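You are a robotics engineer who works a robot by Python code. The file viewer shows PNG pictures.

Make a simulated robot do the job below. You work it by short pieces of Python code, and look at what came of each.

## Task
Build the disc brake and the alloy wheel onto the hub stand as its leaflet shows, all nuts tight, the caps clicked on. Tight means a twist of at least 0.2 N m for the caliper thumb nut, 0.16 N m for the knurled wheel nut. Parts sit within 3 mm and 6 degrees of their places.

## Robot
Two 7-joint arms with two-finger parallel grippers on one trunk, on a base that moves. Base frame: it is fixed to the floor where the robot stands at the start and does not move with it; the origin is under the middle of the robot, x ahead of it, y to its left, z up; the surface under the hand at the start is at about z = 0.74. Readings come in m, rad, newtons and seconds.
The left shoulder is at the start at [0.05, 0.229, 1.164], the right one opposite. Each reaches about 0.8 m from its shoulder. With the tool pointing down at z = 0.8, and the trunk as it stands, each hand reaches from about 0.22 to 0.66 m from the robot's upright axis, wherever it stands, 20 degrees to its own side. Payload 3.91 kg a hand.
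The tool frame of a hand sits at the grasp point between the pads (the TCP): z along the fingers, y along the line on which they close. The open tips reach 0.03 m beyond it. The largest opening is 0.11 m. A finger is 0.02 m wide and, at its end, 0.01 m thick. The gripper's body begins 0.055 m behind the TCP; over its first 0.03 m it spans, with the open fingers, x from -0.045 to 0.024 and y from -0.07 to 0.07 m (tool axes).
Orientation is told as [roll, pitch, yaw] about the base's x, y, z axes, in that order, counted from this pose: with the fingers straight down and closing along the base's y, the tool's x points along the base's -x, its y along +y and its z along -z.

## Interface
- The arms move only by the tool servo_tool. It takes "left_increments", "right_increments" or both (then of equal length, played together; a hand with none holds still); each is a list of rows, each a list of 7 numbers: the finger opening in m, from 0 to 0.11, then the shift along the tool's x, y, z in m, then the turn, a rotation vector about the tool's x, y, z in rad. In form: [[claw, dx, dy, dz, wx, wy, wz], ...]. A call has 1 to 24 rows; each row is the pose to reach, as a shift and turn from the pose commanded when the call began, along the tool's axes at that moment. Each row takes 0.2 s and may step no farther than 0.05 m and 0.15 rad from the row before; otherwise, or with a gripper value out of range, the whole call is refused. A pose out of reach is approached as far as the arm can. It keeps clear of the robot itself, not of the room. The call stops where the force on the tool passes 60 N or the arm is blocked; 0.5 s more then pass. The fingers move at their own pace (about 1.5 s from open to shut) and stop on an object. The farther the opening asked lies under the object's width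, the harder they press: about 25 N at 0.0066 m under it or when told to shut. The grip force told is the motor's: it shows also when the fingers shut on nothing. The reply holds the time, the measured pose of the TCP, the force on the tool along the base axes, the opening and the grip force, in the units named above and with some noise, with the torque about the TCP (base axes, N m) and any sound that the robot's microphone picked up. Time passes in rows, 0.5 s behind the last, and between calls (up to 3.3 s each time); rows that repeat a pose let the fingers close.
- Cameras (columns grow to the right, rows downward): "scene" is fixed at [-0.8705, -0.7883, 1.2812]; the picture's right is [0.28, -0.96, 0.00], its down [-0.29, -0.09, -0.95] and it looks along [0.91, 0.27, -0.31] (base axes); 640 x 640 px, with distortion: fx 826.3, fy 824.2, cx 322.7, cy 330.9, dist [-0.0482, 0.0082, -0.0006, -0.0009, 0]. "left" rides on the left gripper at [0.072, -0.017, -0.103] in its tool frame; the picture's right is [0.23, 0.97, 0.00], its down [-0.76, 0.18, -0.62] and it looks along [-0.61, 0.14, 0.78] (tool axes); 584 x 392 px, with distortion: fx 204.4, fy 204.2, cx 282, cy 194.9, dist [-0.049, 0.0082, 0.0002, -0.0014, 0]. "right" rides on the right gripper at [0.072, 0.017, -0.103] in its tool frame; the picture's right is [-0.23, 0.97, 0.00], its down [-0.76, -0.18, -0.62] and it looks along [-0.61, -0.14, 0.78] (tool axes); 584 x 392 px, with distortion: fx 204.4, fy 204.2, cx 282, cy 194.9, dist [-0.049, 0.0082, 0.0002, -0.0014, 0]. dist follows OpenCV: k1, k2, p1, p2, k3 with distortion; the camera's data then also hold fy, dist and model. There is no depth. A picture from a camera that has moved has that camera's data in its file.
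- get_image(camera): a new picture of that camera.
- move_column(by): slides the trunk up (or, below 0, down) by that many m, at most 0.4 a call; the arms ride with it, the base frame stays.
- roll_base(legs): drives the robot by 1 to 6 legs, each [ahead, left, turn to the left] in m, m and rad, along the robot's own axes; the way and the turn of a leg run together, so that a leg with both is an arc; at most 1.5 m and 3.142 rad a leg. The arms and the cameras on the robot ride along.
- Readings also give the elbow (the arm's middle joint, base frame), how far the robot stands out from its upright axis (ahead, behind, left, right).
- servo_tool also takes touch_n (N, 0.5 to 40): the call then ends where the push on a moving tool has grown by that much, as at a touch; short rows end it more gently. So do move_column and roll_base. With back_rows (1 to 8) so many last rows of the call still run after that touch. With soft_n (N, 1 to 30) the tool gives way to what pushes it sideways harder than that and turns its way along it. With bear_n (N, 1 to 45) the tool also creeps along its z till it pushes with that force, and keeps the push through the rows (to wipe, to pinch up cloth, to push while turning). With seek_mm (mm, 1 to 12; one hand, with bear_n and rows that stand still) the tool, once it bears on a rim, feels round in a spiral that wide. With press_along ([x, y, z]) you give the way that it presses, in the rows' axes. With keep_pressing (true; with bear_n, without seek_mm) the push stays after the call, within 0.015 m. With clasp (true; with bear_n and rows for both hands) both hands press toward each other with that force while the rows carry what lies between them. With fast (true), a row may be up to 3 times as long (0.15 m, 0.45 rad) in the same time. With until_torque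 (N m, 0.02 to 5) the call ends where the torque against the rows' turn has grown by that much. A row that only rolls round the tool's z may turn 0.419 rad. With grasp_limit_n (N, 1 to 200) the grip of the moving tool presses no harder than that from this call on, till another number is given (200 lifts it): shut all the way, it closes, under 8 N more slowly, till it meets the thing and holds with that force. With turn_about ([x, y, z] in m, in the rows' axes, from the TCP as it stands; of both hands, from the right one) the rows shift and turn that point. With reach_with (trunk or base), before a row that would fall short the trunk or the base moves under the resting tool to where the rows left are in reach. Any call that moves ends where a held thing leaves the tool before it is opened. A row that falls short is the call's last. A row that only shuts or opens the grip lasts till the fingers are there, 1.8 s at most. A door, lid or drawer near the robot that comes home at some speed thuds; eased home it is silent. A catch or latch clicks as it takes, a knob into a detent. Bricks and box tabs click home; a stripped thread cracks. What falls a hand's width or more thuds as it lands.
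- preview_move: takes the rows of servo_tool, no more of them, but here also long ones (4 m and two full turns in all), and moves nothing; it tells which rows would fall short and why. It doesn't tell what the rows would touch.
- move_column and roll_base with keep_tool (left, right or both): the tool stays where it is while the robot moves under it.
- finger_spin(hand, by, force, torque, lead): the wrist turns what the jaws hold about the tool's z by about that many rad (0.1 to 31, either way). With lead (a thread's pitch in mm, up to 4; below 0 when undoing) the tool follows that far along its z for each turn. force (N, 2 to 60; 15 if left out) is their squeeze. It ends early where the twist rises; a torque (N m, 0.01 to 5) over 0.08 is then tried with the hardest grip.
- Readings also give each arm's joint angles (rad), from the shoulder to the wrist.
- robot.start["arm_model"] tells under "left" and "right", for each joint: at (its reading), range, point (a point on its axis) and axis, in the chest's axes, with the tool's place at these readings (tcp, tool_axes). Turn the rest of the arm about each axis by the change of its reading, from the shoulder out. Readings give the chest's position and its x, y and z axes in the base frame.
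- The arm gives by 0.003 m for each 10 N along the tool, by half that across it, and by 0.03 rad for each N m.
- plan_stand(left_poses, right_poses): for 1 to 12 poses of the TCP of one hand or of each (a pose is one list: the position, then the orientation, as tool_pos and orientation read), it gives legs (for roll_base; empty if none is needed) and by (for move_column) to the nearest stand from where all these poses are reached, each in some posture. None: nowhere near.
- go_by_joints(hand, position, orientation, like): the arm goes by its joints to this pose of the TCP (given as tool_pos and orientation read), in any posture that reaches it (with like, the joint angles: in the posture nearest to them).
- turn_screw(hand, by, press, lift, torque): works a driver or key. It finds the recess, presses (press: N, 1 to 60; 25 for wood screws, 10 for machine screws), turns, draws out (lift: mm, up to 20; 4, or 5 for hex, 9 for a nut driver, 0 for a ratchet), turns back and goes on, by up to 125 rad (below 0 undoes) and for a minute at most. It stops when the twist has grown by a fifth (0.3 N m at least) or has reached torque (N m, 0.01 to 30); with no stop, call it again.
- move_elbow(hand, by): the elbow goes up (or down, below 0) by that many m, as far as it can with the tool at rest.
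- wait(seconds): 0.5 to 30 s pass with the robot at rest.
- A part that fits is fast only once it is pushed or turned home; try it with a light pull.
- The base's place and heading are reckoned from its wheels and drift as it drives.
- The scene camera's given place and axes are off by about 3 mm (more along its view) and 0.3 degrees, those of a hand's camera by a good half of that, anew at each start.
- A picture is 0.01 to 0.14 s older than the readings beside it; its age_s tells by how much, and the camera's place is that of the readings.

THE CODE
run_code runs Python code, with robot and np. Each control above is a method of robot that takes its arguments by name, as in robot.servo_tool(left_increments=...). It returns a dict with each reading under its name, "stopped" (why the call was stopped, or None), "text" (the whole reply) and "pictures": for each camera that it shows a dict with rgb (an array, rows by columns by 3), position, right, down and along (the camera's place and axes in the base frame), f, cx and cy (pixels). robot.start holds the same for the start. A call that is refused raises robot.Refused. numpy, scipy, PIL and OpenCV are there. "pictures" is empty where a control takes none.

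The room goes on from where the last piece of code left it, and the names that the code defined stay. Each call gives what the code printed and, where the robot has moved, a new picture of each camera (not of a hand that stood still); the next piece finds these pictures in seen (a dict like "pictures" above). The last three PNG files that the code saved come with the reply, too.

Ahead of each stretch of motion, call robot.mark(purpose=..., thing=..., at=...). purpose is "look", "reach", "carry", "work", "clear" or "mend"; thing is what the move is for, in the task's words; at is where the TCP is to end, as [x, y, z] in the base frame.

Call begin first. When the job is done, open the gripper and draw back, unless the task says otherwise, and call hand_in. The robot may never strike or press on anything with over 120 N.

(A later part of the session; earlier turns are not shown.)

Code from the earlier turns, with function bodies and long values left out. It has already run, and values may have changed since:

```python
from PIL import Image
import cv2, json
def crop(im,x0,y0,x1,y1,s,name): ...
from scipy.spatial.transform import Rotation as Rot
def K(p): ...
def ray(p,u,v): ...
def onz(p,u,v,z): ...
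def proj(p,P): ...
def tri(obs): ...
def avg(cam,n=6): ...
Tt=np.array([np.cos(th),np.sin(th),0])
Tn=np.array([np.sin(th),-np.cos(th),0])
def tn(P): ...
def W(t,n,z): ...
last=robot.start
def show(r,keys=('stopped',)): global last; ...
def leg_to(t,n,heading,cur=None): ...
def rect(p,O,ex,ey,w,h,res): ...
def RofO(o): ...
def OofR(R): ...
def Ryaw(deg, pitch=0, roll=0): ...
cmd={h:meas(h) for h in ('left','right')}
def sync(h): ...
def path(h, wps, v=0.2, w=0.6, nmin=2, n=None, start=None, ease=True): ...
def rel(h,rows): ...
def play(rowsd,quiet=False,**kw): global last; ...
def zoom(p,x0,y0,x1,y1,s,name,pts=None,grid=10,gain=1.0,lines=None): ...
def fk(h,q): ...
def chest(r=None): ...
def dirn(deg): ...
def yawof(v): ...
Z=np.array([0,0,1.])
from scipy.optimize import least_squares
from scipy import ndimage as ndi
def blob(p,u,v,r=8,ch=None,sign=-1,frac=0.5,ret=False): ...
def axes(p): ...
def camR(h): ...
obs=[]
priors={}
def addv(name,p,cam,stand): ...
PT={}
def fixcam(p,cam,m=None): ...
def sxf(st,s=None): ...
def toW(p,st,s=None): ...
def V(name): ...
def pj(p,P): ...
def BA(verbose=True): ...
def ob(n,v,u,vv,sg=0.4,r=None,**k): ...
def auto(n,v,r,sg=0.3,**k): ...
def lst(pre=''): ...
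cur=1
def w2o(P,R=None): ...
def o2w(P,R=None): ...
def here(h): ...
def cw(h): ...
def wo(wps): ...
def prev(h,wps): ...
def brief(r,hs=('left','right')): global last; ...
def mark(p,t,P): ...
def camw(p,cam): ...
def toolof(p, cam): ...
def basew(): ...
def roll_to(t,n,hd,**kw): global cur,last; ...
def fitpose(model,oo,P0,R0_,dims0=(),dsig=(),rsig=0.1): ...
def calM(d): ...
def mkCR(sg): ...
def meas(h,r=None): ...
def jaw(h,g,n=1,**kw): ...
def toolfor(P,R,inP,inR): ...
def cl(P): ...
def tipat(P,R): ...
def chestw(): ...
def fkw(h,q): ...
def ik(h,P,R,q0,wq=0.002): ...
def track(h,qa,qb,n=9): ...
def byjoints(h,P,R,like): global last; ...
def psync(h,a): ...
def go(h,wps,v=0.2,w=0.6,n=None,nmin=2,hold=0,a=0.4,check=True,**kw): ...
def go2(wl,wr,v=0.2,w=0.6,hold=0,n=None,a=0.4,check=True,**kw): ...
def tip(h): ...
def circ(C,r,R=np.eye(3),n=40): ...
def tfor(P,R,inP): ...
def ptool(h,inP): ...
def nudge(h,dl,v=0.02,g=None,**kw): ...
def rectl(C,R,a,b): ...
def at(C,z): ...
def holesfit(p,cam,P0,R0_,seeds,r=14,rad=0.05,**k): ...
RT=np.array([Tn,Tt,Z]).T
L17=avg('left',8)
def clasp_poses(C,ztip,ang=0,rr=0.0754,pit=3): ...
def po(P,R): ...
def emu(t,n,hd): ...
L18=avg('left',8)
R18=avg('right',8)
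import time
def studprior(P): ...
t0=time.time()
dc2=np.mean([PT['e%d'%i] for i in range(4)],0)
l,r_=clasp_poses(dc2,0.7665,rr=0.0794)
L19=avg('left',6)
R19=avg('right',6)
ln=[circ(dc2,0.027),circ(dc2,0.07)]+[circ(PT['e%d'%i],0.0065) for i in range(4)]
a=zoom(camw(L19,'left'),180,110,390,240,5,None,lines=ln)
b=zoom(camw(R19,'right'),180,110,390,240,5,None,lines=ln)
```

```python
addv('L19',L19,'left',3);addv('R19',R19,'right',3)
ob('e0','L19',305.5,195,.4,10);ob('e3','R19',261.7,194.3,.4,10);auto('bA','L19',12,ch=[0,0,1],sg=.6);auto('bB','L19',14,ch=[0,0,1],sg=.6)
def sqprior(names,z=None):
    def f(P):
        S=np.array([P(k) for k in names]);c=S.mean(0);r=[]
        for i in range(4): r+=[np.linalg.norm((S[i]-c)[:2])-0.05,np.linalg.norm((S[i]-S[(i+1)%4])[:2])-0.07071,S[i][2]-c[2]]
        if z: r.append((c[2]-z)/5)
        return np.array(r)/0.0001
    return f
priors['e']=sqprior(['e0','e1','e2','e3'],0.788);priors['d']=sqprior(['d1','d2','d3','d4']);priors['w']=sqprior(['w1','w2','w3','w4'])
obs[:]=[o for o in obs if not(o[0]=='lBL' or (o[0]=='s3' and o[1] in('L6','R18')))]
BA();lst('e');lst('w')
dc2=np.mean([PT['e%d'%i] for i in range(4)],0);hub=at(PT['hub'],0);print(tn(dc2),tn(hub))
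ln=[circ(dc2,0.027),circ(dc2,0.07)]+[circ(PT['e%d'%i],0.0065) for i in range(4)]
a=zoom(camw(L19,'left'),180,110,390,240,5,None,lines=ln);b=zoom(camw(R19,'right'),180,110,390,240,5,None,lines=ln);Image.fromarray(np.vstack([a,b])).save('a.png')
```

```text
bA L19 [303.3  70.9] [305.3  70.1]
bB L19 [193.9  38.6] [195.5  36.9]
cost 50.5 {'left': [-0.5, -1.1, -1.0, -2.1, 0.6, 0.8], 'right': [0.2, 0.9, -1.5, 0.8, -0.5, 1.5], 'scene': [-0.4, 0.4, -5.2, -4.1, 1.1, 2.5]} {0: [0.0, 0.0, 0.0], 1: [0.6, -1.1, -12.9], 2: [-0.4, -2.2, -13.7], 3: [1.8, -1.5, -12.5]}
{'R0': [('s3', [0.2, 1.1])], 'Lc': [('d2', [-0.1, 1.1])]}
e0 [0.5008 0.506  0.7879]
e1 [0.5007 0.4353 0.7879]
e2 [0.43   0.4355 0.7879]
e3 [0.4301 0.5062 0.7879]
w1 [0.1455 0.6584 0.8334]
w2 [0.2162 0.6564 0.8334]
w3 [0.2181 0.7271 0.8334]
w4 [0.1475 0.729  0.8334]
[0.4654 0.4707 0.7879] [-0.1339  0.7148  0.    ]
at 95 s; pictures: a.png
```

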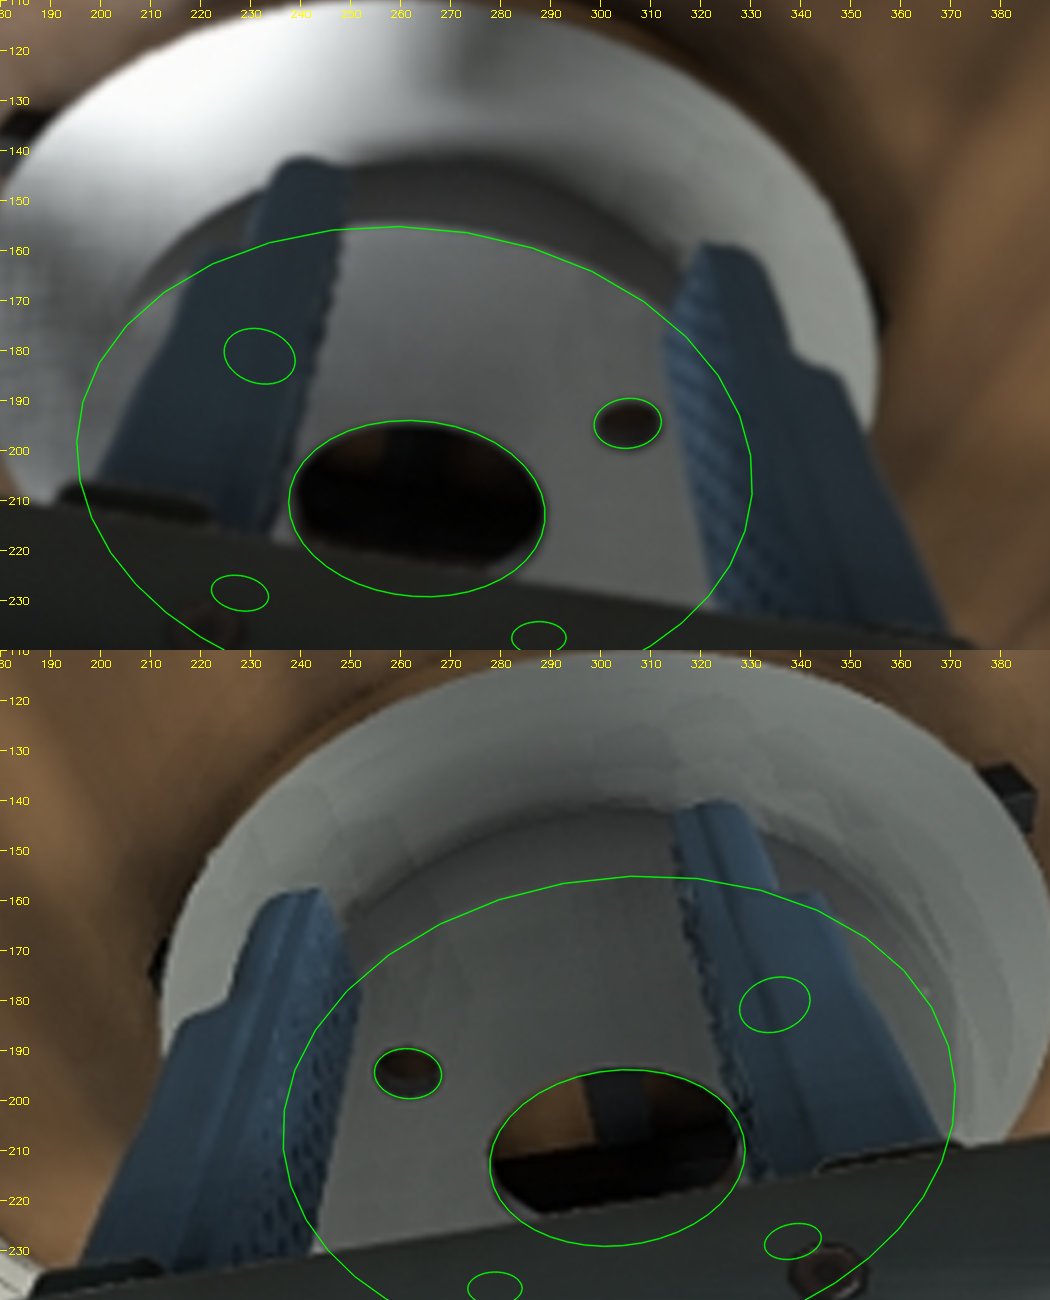

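```python
l,r_=clasp_poses(dc2,0.767,rr=0.0787)
go2([(l[0]+0.025*Z,l[1],.05),(l[0],l[1],.05)],[(r_[0]+0.025*Z,r_[1],.05),(r_[0],r_[1],.05)],v=0.05,hold=1,a=0.6)
print(tn(tip('left')-dc2),tn(tip('right')-dc2),tip('left')[2],tip('right')[2])
```

```text
left tnz [0.5456 0.4705 0.7959] rpy [ -0.   -3.2 -90. ] err mm [-0.  -0.3 -0.6] F [-0.5 -0.7  1.6] T [ 0.01 -0.01  0.05] w 0.0498 0.2
right tnz [0.3847 0.4723 0.7962] rpy [ 0.1 -3.1 90.2] err mm [-0.5  1.5 -0.3] F [-0.1  0.  -0.5] T [-0.03 -0.01  0.02] w 0.0496 0.1
  > left joints allow a turn about the tool's z of: [4.887, -1.047]
  > right joints allow a turn about the tool's z of: [3.142, -3.142]
  > stops so far: 1
[ 0.0786 -0.0003 -0.0214] [-0.0792  0.0015 -0.0212] 0.7664375853639022 0.7667110548976493
at 96 s; pictures: scene, right, left
```

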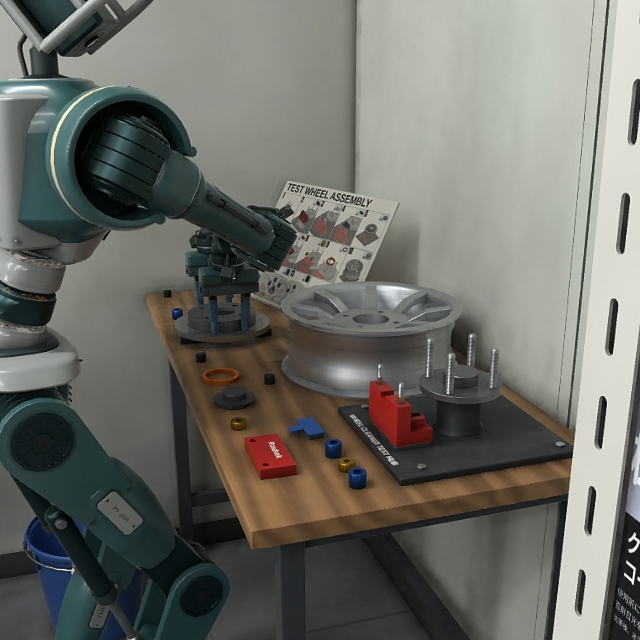

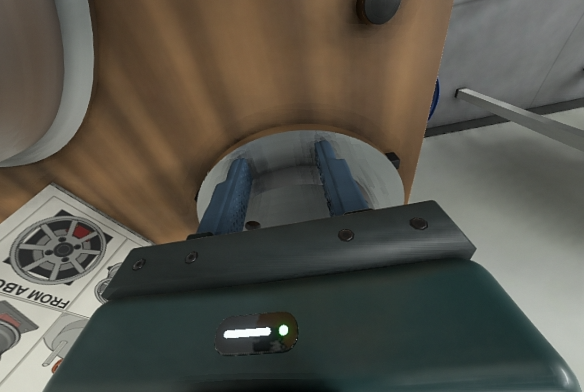

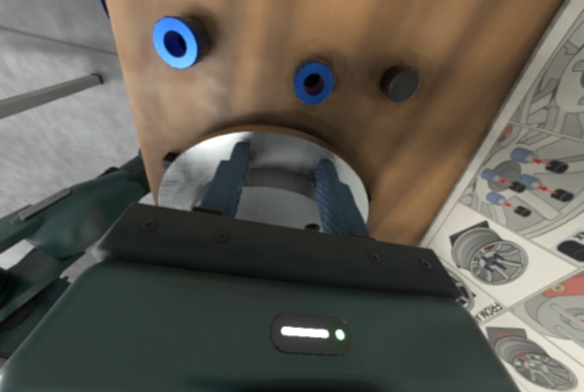

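```python
def both(): 
    print('tips',tn(tip('left')),tn(tip('right')),'gap',round(np.linalg.norm(tip('left')-tip('right')),4))
    for k in('left_mean force','right_mean force'):
        if k in last: print(k,tn(np.array(last[k])).round(1))
def midT():
    Pl,_=cmd['left'];Pr,Rr=cmd['right'];return (Pl+Pr)/2,Rr.T@((Pl-Pr)/2)
def crows(steps,g=0.05):
    # steps: list of (world shift, yaw deg) of the middle, from the present pose
    A,_=sxf(cur);out={}
    for h in('left','right'):
        R=cmd[h][1];out[h+'_increments']=[[g]+[float(x) for x in R.T@A.T@np.array(d,float)]+[float(x) for x in R.T@(Z*np.radians(a))] for d,a in steps]
    return out
def cl_move(steps,F=36,g=0.05,**kw):
    global last
    sync('left');sync('right');m,ta=midT()
    r=robot.servo_tool(**crows(steps,g),clasp=True,bear_n=F,turn_about=[float(x) for x in ta],**kw);last=r
    sync('left');sync('right');brief(r);both();return r
mark('work','brake disc',r_[0])
cl_move([(np.zeros(3),0)]*6)
```

```text
left tnz [0.5432 0.4709 0.7968] rpy [  0.2  -0.1 -90.1] err mm [0. 0. 0.] F [33.5  1.8  0.1] T [ 0.02  0.8  -0.47] w 0.0497 0.0
right tnz [0.3892 0.4716 0.7974] rpy [ 0.4 -0.1 90.8] err mm [0. 0. 0.] F [-39.7  -3.7   9.7] T [ 0.22 -0.81  0.69] w 0.0501 1.8
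  > left_mean force: [17.53, 10.29, -0.52]
  > right_mean force: [-22.32, -12.9, 6.75]
  > left joints allow a turn about the tool's z of: [4.887, -1.047]
  > right joints allow a turn about the tool's z of: [1.745, -2.967]
  > stops so far: 1
tips [0.5431 0.471  0.7673] [0.3893 0.4714 0.7679] gap 0.1539
left_mean force [20.3  1.3 -0.5]
right_mean force [-25.7  -1.8   6.8]
at 98 s; pictures: scene, right, left
```

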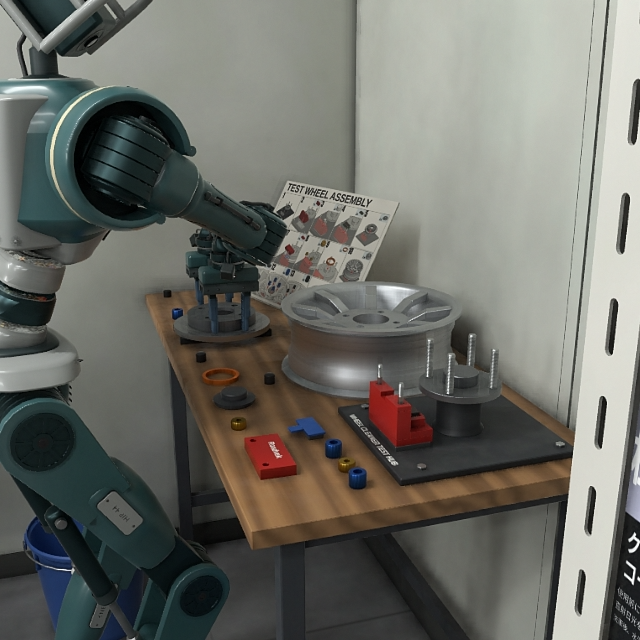

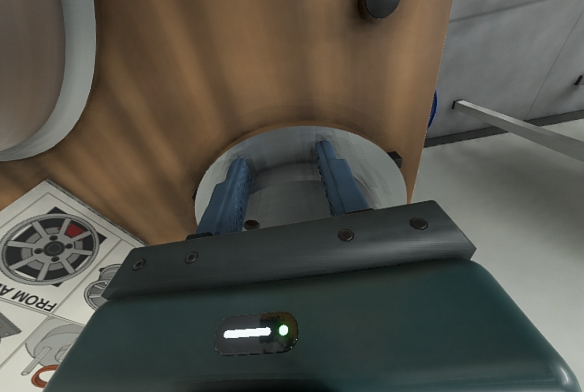

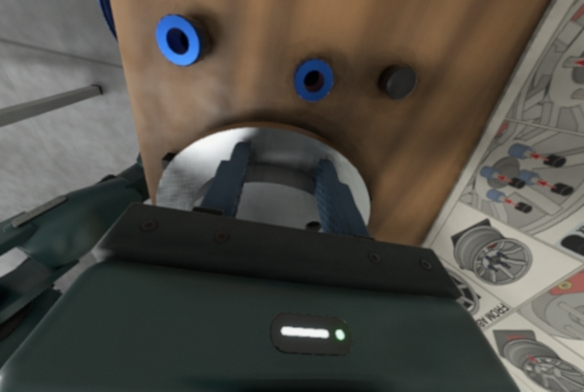

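```python
cR={'left':w2o(*l)[1],'right':w2o(*r_)[1]}
def cl_move(steps,F=36,g=0.05,**kw):
    global last
    for h in cR: cmd[h]=(meas(h)[0],cR[h])
    m,ta=midT()
    r=robot.servo_tool(**crows(steps,g),clasp=True,bear_n=F,turn_about=[float(x) for x in ta],**kw);last=r
    for h in cR: cR[h]=Rot.from_rotvec(Z*np.radians(steps[-1][1])).as_matrix()@cR[h];cmd[h]=(meas(h)[0],cR[h])
    brief(r);both();return r
L20=avg('left',6);R20=avg('right',6)
mark('carry','brake disc',at(hub,0.838)-0.077*Tt)
cl_move([(Z*z,0) for z in(0.003,0.007,0.011,0.015,0.017,0.017,0.017,0.017)],F=40)
L21=avg('left',6);R21=avg('right',6);S21=avg('scene',6)
a=np.hstack([zoom(p,220,150,340,240,5,None,gain=1.4) for p in(L20,L21)]);b=np.hstack([zoom(p,230,150,350,240,5,None,gain=1.6) for p in(R20,R21)]);Image.fromarray(np.vstack([a,b])).save('a.png')
zoom(S21,165,285,285,350,10,'b.png',gain=1.4)
```

```text
left tnz [0.545  0.4691 0.8083] rpy [ -0.1   0.8 -89.5] err mm [0. 0. 0.] F [ 39.3   2.7 -13.4] T [-0.04  1.2  -0.24] w 0.0498 0.8
right tnz [0.3927 0.4732 0.8044] rpy [ 0.2  0.3 91.1] err mm [0. 0. 0.] F [-39.   -2.5  -7.8] T [-0.04 -0.8   0.9 ] w 0.0504 2.3
  > left_mean force: [34.75, 19.47, -13.44]
  > right_mean force: [-35.25, -19.69, -7.78]
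  > left joints allow a turn about the tool's z of: [4.887, -1.047]
  > right joints allow a turn about the tool's z of: [1.745, -2.967]
  > stops so far: 1
tips [0.5454 0.4691 0.7788] [0.3926 0.4731 0.7749] gap 0.1529
left_mean force [ 39.7   3.4 -13.4]
right_mean force [-40.2  -3.5  -7.8]
at 100 s; pictures: scene, right, left, a.png, b.png
```

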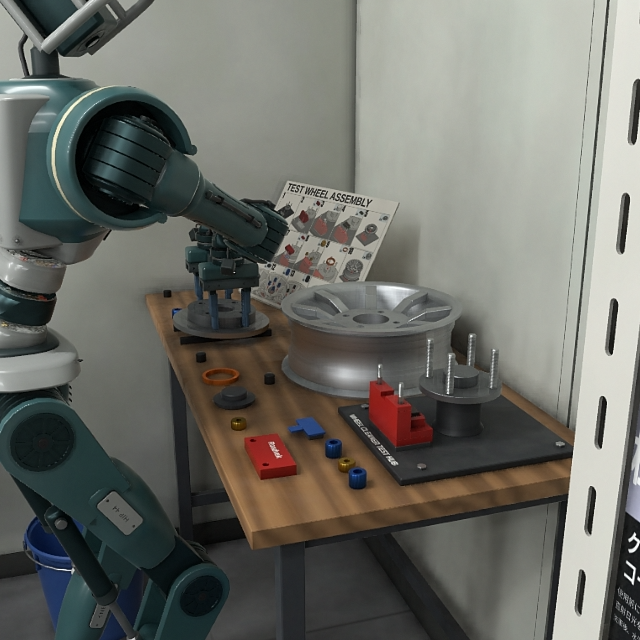

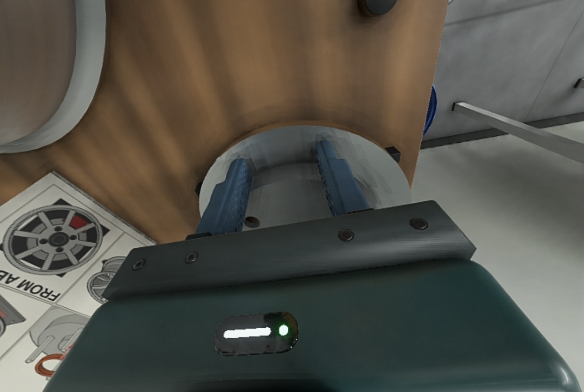

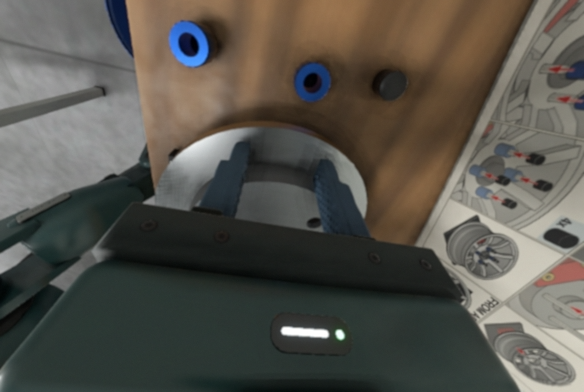

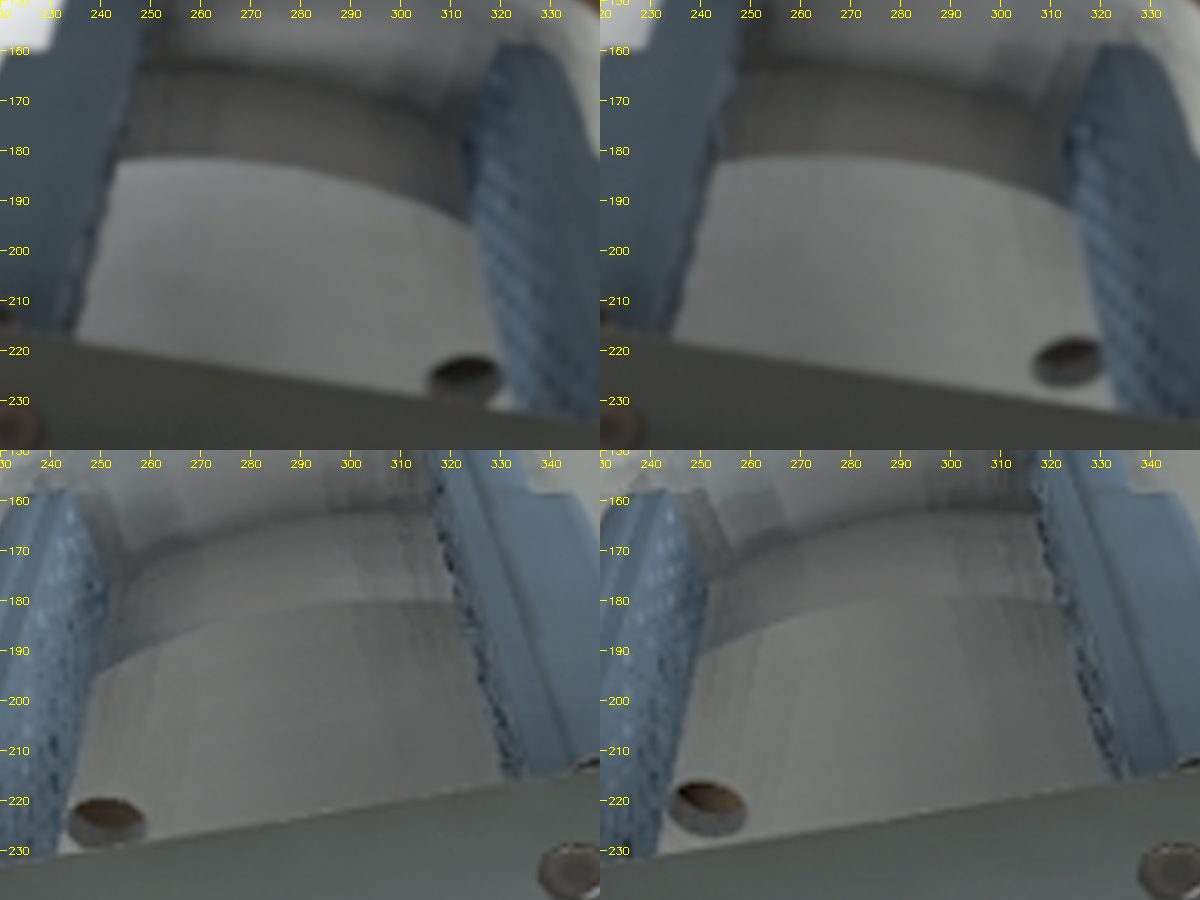

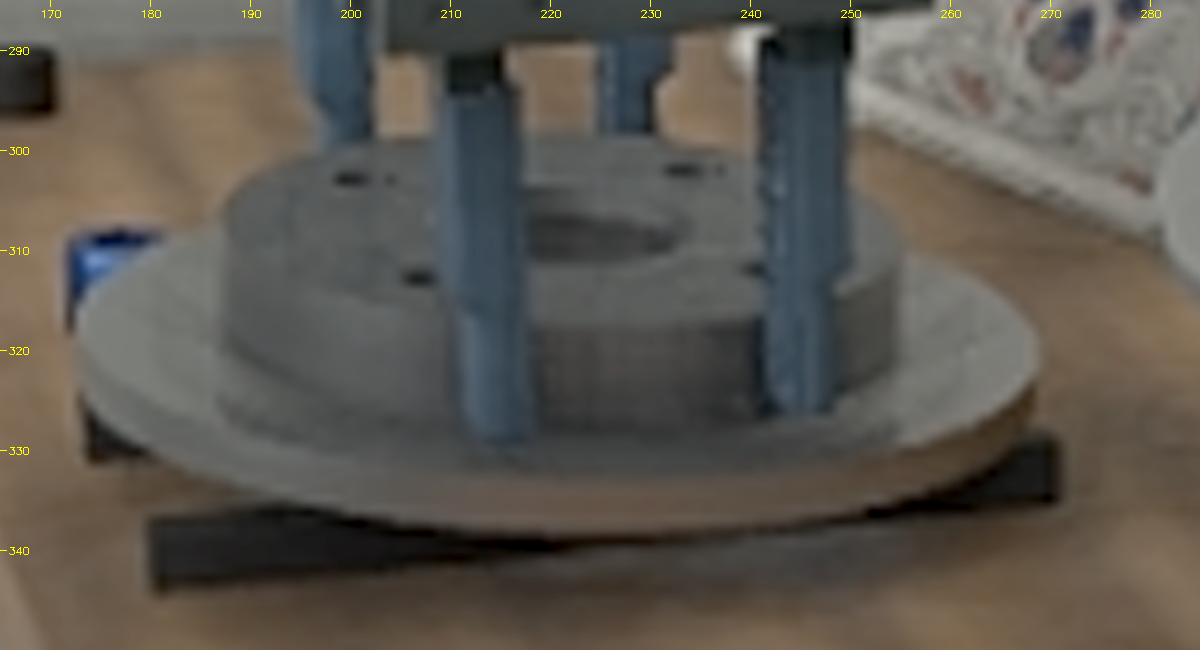

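```python
mark('mend','brake disc',r_[0])
cl_move([(Z*z,0) for z in(-0.004,-0.009,-0.013,-0.0155,-0.0155)],F=40)
cl_move([(Z*0,0)]*5,F=2)
L22=avg('left',6);R22=avg('right',6);S22=avg('scene',6)
ln=[circ(dc2,0.027),circ(dc2,0.07)]+[circ(PT['e%d'%i],0.0065) for i in range(4)]
a=zoom(camw(L22,'left'),220,150,350,240,7,None,lines=ln,gain=1.3);b=zoom(camw(R22,'right'),220,150,350,240,7,None,lines=ln,gain=1.5);Image.fromarray(np.vstack([a,b])).save('a.png')
```

```text
left tnz [0.5449 0.469  0.8005] rpy [  0.3   0.4 -89.4] err mm [0. 0. 0.] F [40.2 -2.3  4.8] T [-0.1   0.84 -0.25] w 0.051 3.1
right tnz [0.3936 0.4731 0.7982] rpy [-0.1  0.  90.9] err mm [0. 0. 0.] F [-39.3  -1.6  10.2] T [ 0.08 -0.81  0.62] w 0.0507 3.3
  > left joints allow a turn about the tool's z of: [4.887, -1.047]
  > right joints allow a turn about the tool's z of: [1.571, -2.967]
  > stops so far: 1
tips [0.5451 0.4692 0.771 ] [0.3935 0.4731 0.7687] gap 0.1516
left tnz [0.5456 0.4694 0.7993] rpy [ -0.2  -2.4 -90.1] err mm [0. 0. 0.] F [ 6.3 -2.3  2. ] T [ 0.09  0.17 -0.1 ] w 0.0505 0.8
right tnz [0.3901 0.4697 0.7992] rpy [ 0.  -3.  89.9] err mm [0. 0. 0.] F [0.  0.5 0.5] T [ 0.02  0.04 -0.01] w 0.0496 0.0
  > left_mean force: [11.82, 10.53, 4.56]
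  > right_mean force: [-6.93, -5.22, 0.88]
  > left joints allow a turn about the tool's z of: [4.887, -1.047]
  > right joints allow a turn about the tool's z of: [2.793, -3.142]
  > stops so far: 1
tips [0.5444 0.4693 0.7698] [0.3916 0.4697 0.7697] gap 0.1528
left_mean force [15.7 -2.1  4.6]
right_mean force [-8.7  0.4  0.9]
at 102 s; pictures: scene, right, left, a.png
```

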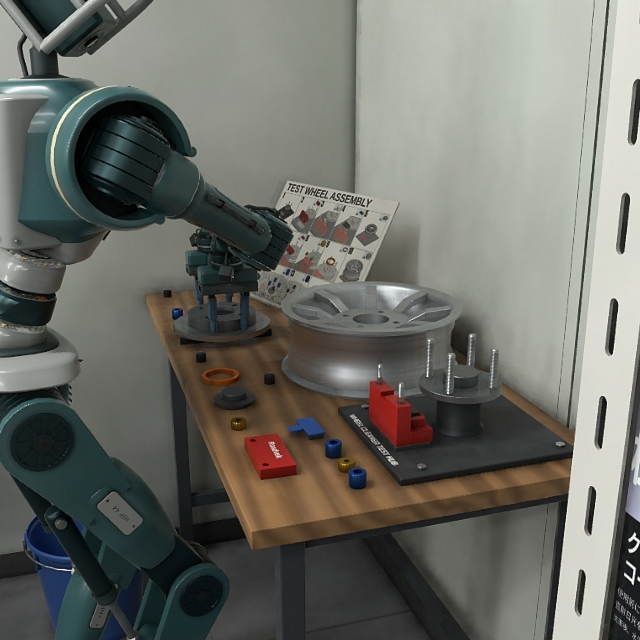

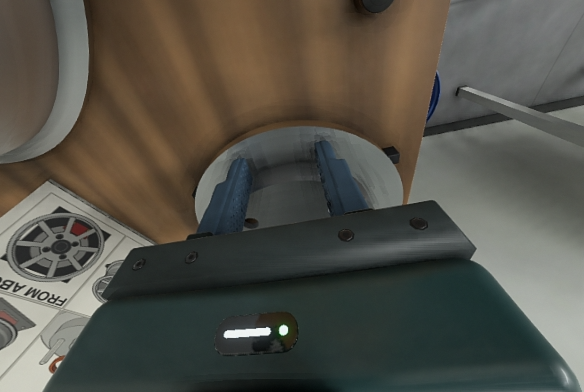

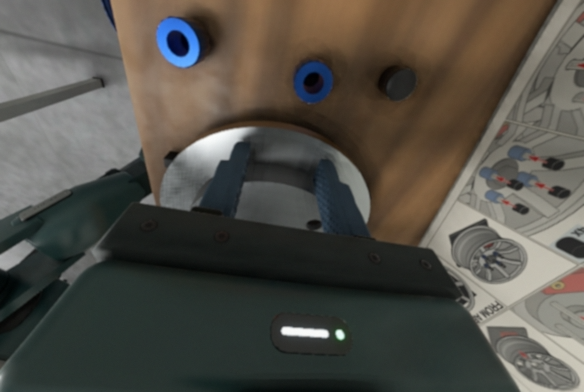

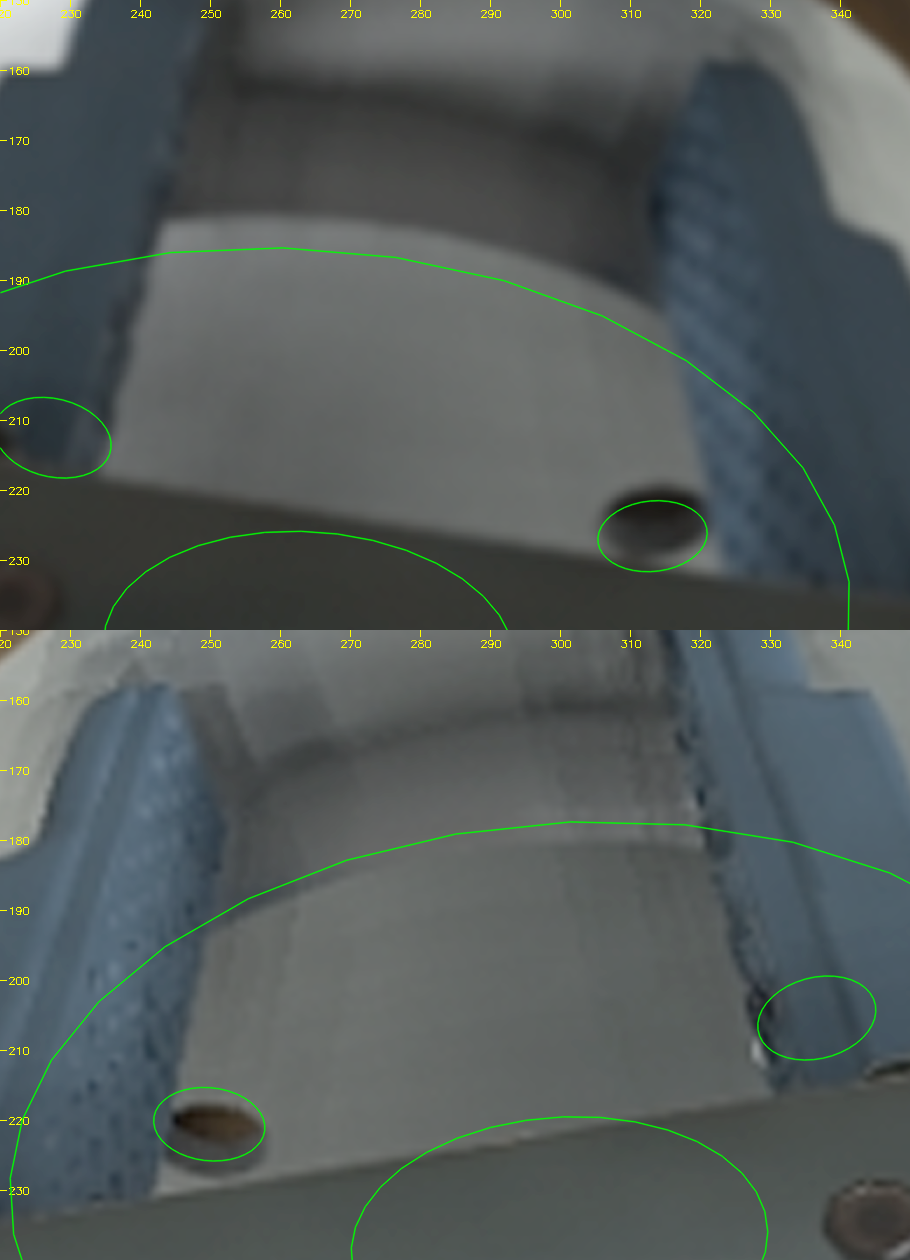

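```python
a_=onz(camw(L22,'left'),313.3,224.3,0.788);b_=onz(camw(R22,'right'),251,222.7,0.788);print(tn(a_),tn(b_))
dc3=(a_+b_)/2-0.03536*Tn;print(tn(dc3))
l,r_=clasp_poses(dc3,0.767,rr=0.0705,pit=4.3)
r_=(r_[0]-0.0022*Tn,r_[1])
for h in('left','right'): cmd[h]=(meas(h)[0],cR[h])
cmd['left']=(cmd['left'][0]-w2o(0.001*Tt)+w2o(0*Tt),cR['left'])
rows={}
for h,x in(('left',l),('right',r_)):
    rows[h]=[(cmd[h][0],cmd[h][1],0.08)]*3+path(h,wo([(x[0],x[1],0.08)]),n=3);rows[h]+=rows[h][-1:]
print(robot.preview_move(left_increments=rel('left',rows['left']),right_increments=rel('right',rows['right']))['text'])
play(rows);both()
L23=avg('left',6);R23=avg('right',6)
ln=[circ(dc3,0.027),circ(dc3,0.07)]+[circ(dc3+W(.03536*a,.03536*b,0),0.0065) for a in(1,-1) for b in(1,-1)]
a=zoom(camw(L23,'left'),200,140,370,240,6,None,lines=ln,gain=1.3);b=zoom(camw(R23,'right'),200,140,370,240,6,None,lines=ln,gain=1.5);Image.fromarray(np.vstack([a,b])).save('a.png')
```

```text
[0.5038 0.5051 0.788 ] [0.4326 0.506  0.788 ]
[0.4682 0.4702 0.788 ]
every row is in reach
left tnz [0.5394 0.4722 0.7966] rpy [ -0.   -4.2 -89.8] err mm [-1.5  2.   0.2] F [0.8 0.1 4.5] T [-0.05  0.02  0.05] w 0.0797 0.0
right tnz [0.3952 0.4703 0.7961] rpy [ 0.2 -4.3 89.8] err mm [-0.2  2.2 -0.3] F [ 0.9 -0.7 -0.5] T [-0.01  0.01 -0.01] w 0.0793 0.1
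  > left joints allow a turn about the tool's z of: [4.887, -1.047]
  > right joints allow a turn about the tool's z of: [2.618, -3.142]
  > stops so far: 1
tips [0.5372 0.4722 0.7672] [0.3975 0.4702 0.7667] gap 0.1398
at 105 s; pictures: scene, right, left, a.png
```

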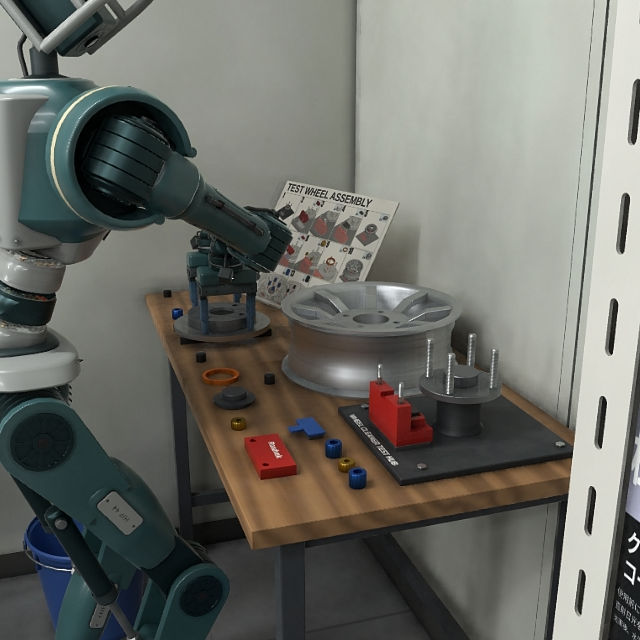

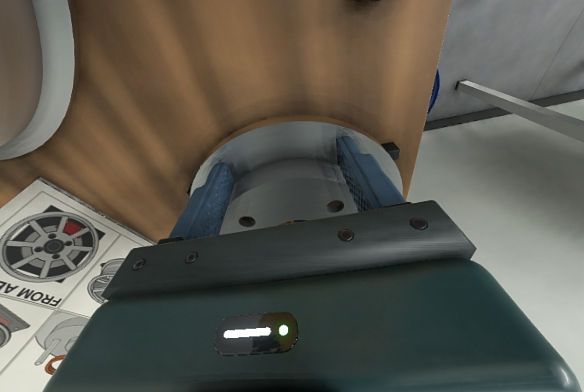

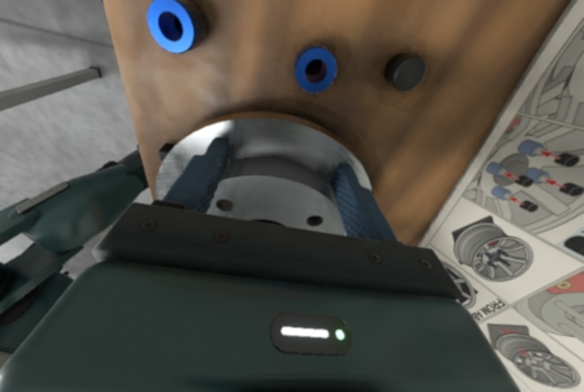

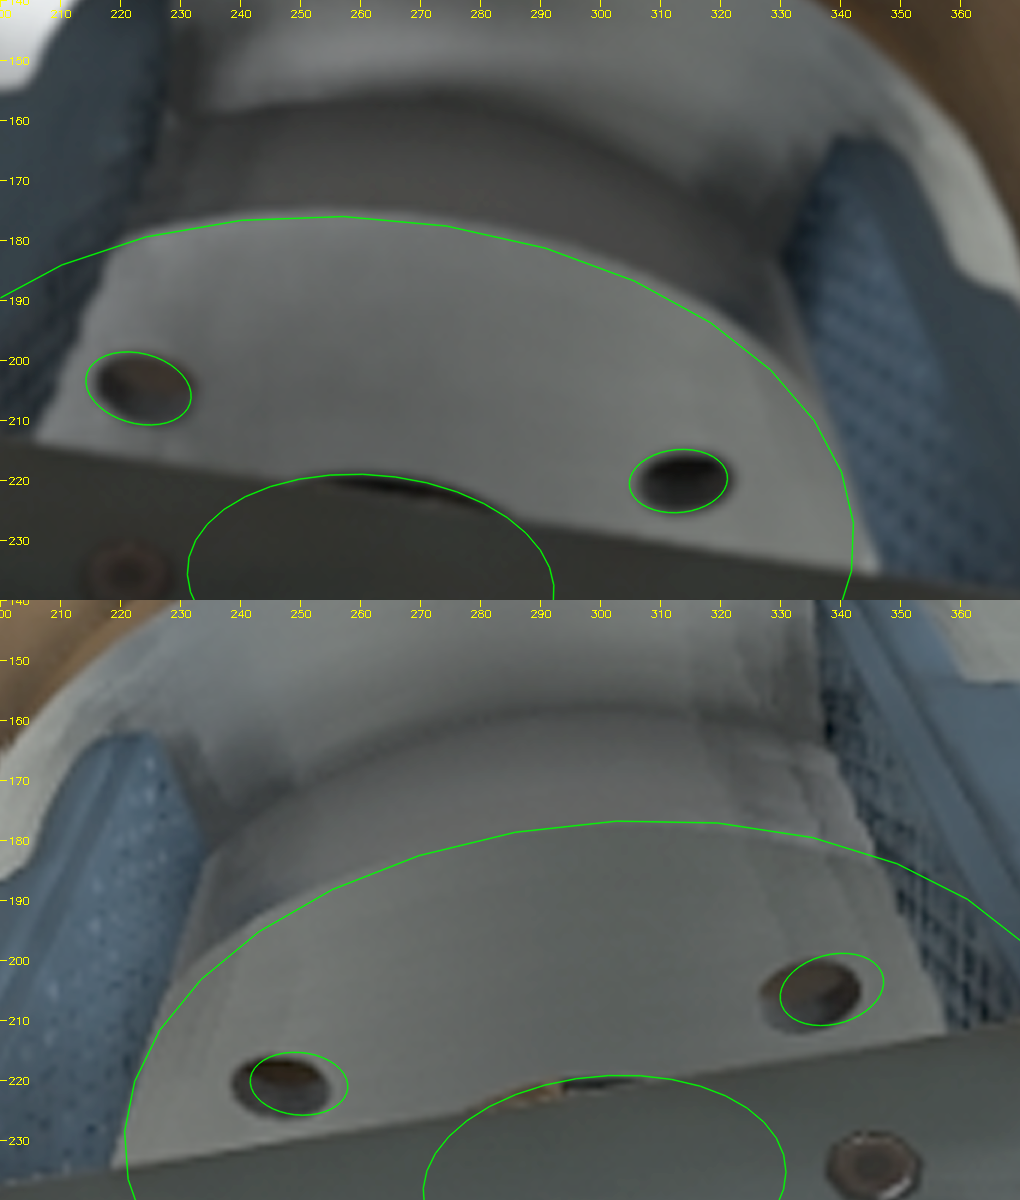

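```python
cR={'left':cmd['left'][1],'right':cmd['right'][1]}
mark('work','brake disc',r_[0])
cl_move([(Z*0.001,0)]*7,F=40,g=0.08)
```

```text
left tnz [0.5343 0.4693 0.7966] rpy [ -0.2  -0.9 -89.5] err mm [0. 0. 0.] F [37.3 -1.9  0.2] T [ 0.02  1.06 -0.31] w 0.0816 3.8
right tnz [0.4005 0.4727 0.796 ] rpy [ 0.5 -0.7 90.4] err mm [0. 0. 0.] F [-44.7  -5.5  10.4] T [ 0.26 -1.06  0.4 ] w 0.0821 6.8
  > left_mean force: [23.56, 16.21, 0.25]
  > right_mean force: [-29.28, -15.94, 7.68]
  > left joints allow a turn about the tool's z of: [4.887, -1.047]
  > right joints allow a turn about the tool's z of: [0.873, -2.967]
  > stops so far: 1
tips [0.5338 0.4692 0.7671] [0.4009 0.4725 0.7665] gap 0.1329
left_mean force [28.6 -0.2  0.2]
right_mean force [-33.2  -3.2   7.7]
at 106 s; pictures: scene, right, left
```

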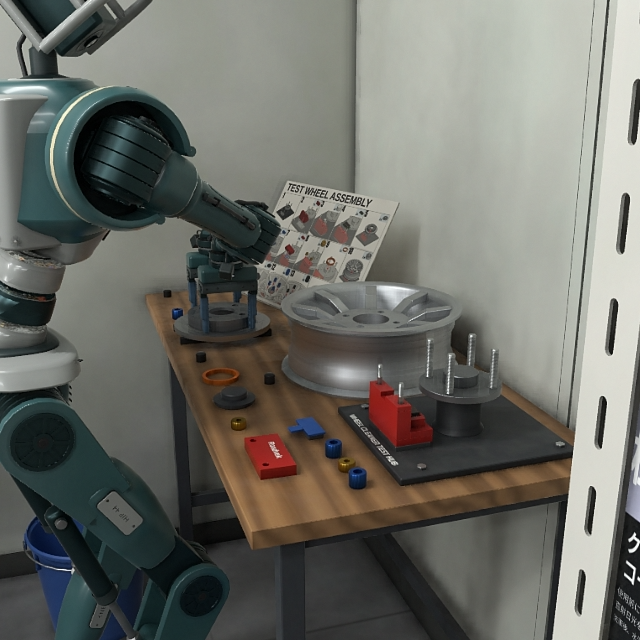

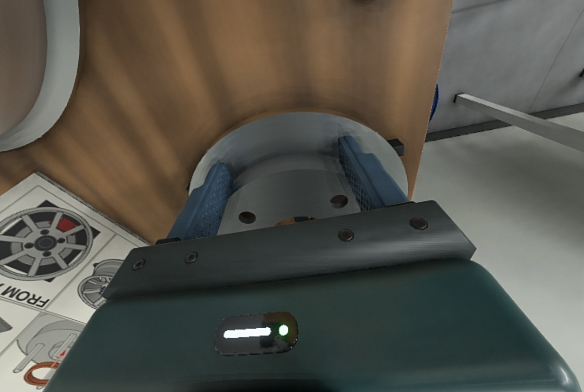

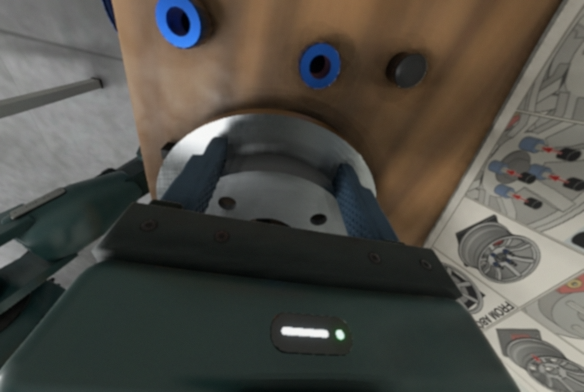

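```python
def cl_move(steps,F=40,g=0.08,extra=None,check=False,**kw):
    global last
    for h in cR: cmd[h]=(meas(h)[0],cR[h])
    m,ta=midT();rows=crows(steps,g);A,_=sxf(cur)
    for h,d in (extra or {}).items():
        for i,rw in enumerate(rows[h+'_increments']):
            e=cR[h].T@A.T@d*min(1,(i+1)/3);rw[1:4]=[float(x) for x in np.array(rw[1:4])+e]
    r=robot.servo_tool(**rows,clasp=True,bear_n=F,turn_about=[float(x) for x in ta],**kw);last=r
    for h in cR: cR[h]=Rot.from_rotvec(Z*np.radians(steps[-1][1])).as_matrix()@cR[h];cmd[h]=(meas(h)[0],cR[h])
    brief(r);both();return r
HM={(a,b):(0.03536*b,0.03536*a,0) for a in(1,-1) for b in(1,-1)}   # key (t sign, n sign); RT axes
seedpx={'left':{(1,-1):(227,203),(1,1):(318,219)},'right':{(-1,1):(247,217),(-1,-1):(339,202)}}
def discpose(show=True):
    oo=[];ims=[];pp={}
    for h in('left','right'):
        p=avg(h,6);pp[h]=p;px=camw(p,h)
        for k,uv in seedpx[h].items():
            g=np.asarray(p['rgb']).astype(float).mean(2)
            oo.append((k,px,*holeedge(p,*uv)))
    Pl,Rl=here('left');Pr,Rr=here('right');yw=yawof(Pl-Pr)-90
    R0_=Rot.from_rotvec(Z*np.radians(yw)).as_matrix()@RT
    P,R=fitpose(lambda d:HM,oo,(Pl+Pr)/2-0.009*Z,R0_)
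    print('disc',tn(P),'roll(t),pitch..',np.degrees(Rot.from_matrix(RT.T@R).as_euler('xyz')).round(2),[np.round(o[2:],1).tolist() for o in oo])
    if show:
        ln=[circ(P,0.027,R),circ(P,0.07,R)]+[circ(P+R@np.array(v),0.0065,R) for v in HM.values()]
        Image.fromarray(np.vstack([zoom(camw(pp[h],h),200,150,370,240,6,None,lines=ln,gain=1.4) for h in pp])).save('a.png')
    return P,R,pp
def holeedge(p,u,v,a=8.5,b=5.5):
    # ellipse centre from the strongest outward gradient along rays
    g=cv2.GaussianBlur(np.asarray(p['rgb']).astype(np.float32).mean(2),(0,0),0.5);c=np.array([u,v],float)
    for it in range(4):
        pts=[]
        for th_ in np.linspace(0,2*np.pi,48,endpoint=False):
            s=np.linspace(0.65,1.45,33);d=np.array([a*np.cos(th_),b*np.sin(th_)]);q=c+s[:,None]*d
            val=ndi.map_coordinates(g,[q[:,1],q[:,0]],order=3,mode='nearest');gr=np.abs(np.gradient(val));pts.append(q[np.argmax(gr)])
        pts=np.array(pts)
        def f(x):
            q=(pts-x[:2])@np.array([[np.cos(x[4]),-np.sin(x[4])],[np.sin(x[4]),np.cos(x[4])]]);return np.append((np.hypot(q[:,0]/x[2],q[:,1]/x[3])-1)*6,[(x[2]-a)*.5,(x[3]-b)*.5])
        x=least_squares(f,[c[0],c[1],a,b,0],loss='cauchy',f_scale=0.3).x;c=x[:2]
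    return c
P,R,_=discpose(False)
mark('carry','brake disc',at(hub,0.838)-0.067*Tt)
cl_move([(Z*z,0) for z in(0.003,0.008,0.014,0.02,0.025,0.027,0.027,0.027)],extra={'right':0.004*Z})
P,R,_=discpose()
```

```text
res [ 0.7  0.8  0.3 -0.6  0.4  0.5  0.5 -0.7] dims []
disc [0.4666 0.4713 0.7872] roll(t),pitch.. [-1.25  0.03  1.13] [[226.8, 202.9], [318.0, 219.2], [246.8, 217.3], [338.6, 201.1]]
left tnz [0.5351 0.47   0.8187] rpy [ -0.4  -0.7 -89. ] err mm [0. 0. 0.] F [ 40.    2.9 -11.3] T [-0.03  1.18 -0.08] w 0.0824 7.0
right tnz [0.4032 0.4738 0.8183] rpy [ 0.2 -0.2 90.7] err mm [0. 0. 0.] F [-39.9  -2.9  -9.4] T [ 0.   -1.11  0.6 ] w 0.0826 7.1
  > left_mean force: [35.15, 20.34, -11.82]
  > right_mean force: [-34.87, -19.92, -9.24]
  > left joints allow a turn about the tool's z of: [4.887, -1.047]
  > right joints allow a turn about the tool's z of: [1.222, -2.967]
  > stops so far: 1
tips [0.5347 0.4698 0.7892] [0.4033 0.4737 0.7888] gap 0.1314
left_mean force [ 40.5   2.9 -11.8]
right_mean force [-40.   -3.1  -9.2]
res [ 0.3  0.6  0.5 -0.5  0.1  0.4  0.6 -0.7] dims []
disc [0.4686 0.4723 0.8095] roll(t),pitch.. [-1.13 -0.03  1.02] [[227.4, 201.8], [318.5, 218.9], [246.7, 216.8], [338.5, 201.1]]
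at 108 s; pictures: scene, right, left, a.png
```

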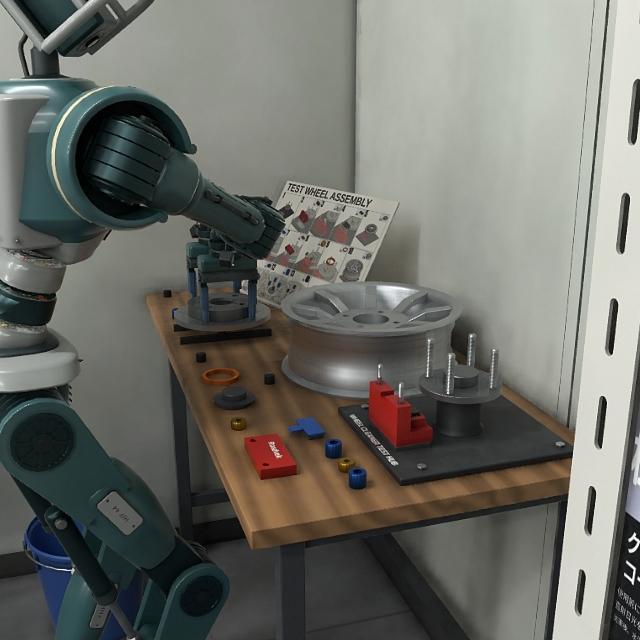

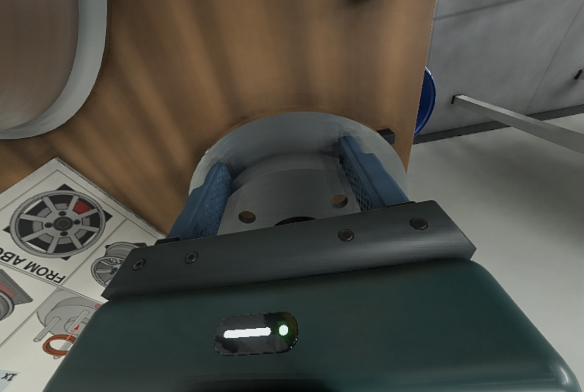

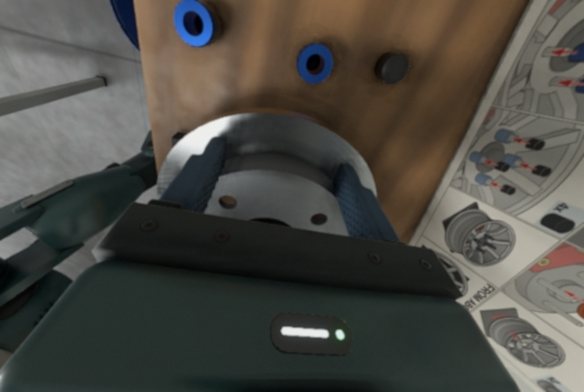

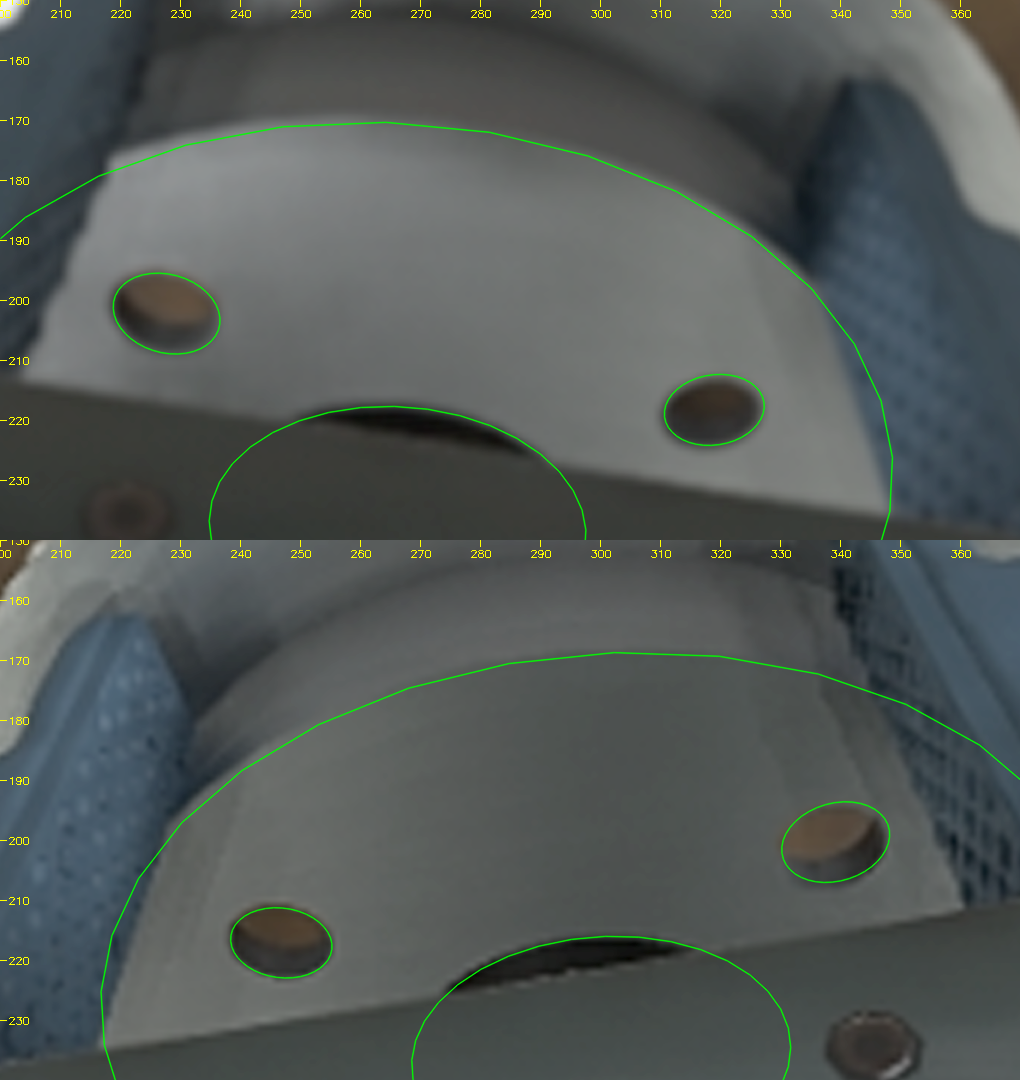

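```python
def ease(n): u=np.arange(1,n+1)/n;return u-np.sin(2*np.pi*u)/(2*np.pi)*0.8
def clprev(steps,g=0.08):
    # plain preview of both hands for a rigid move of the middle
    Pl,Rl=o2w(meas('left')[0],cR['left']);Pr,Rr=o2w(meas('right')[0],cR['right']);m=(Pl+Pr)/2;o={}
    for h,(P,R) in(('left',(Pl,Rl)),('right',(Pr,Rr))):
        cmd[h]=(meas(h)[0],cR[h]);o[h+'_increments']=rel(h,wo([(m+d+Rot.from_rotvec(Z*np.radians(a)).apply(P-m),Rot.from_rotvec(Z*np.radians(a)).as_matrix()@R,g) for d,a in steps]))
    t=robot.preview_move(**o)['text'];print(t);return 'every row' in t
st=[(u*(0.128*Z-0.02*Tt),0) for u in ease(10)];st+=st[-1:]*2
if clprev(st[1::2]):
    cl_move(st);P,R,_=discpose(False)
```

```text
every row is in reach
left tnz [0.5162 0.4706 0.9468] rpy [ -0.6  -1.2 -89.3] err mm [0. 0. 0.] F [40.5  0.3 -9.6] T [ 0.03  1.07 -0.29] w 0.0827 6.9
right tnz [0.3823 0.4726 0.9477] rpy [ 0.1 -0.2 90.4] err mm [0. 0. 0.] F [-40.4   0.6 -11.8] T [ 0.01 -1.33  0.44] w 0.0827 7.6
  > left_mean force: [33.64, 22.9, -9.74]
  > right_mean force: [-33.6, -22.87, -11.2]
  > left joints allow a turn about the tool's z of: [5.061, -0.873]
  > right joints allow a turn about the tool's z of: [2.269, -3.142]
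  > stops so far: 1
tips [0.5156 0.4702 0.9173] [0.3824 0.4726 0.9182] gap 0.1332
left_mean force [40.7 -0.1 -9.7]
right_mean force [-40.6   0.1 -11.2]
res [ 0.4  0.3 -0.  -0.2  0.3  0.3  0.1 -0.2] dims []
disc [0.4491 0.4722 0.9372] roll(t),pitch.. [-1.14  0.23  0.33] [[227.4, 201.6], [318.5, 218.6], [246.8, 216.3], [338.2, 201.1]]
at 111 s; pictures: scene, right, left
```

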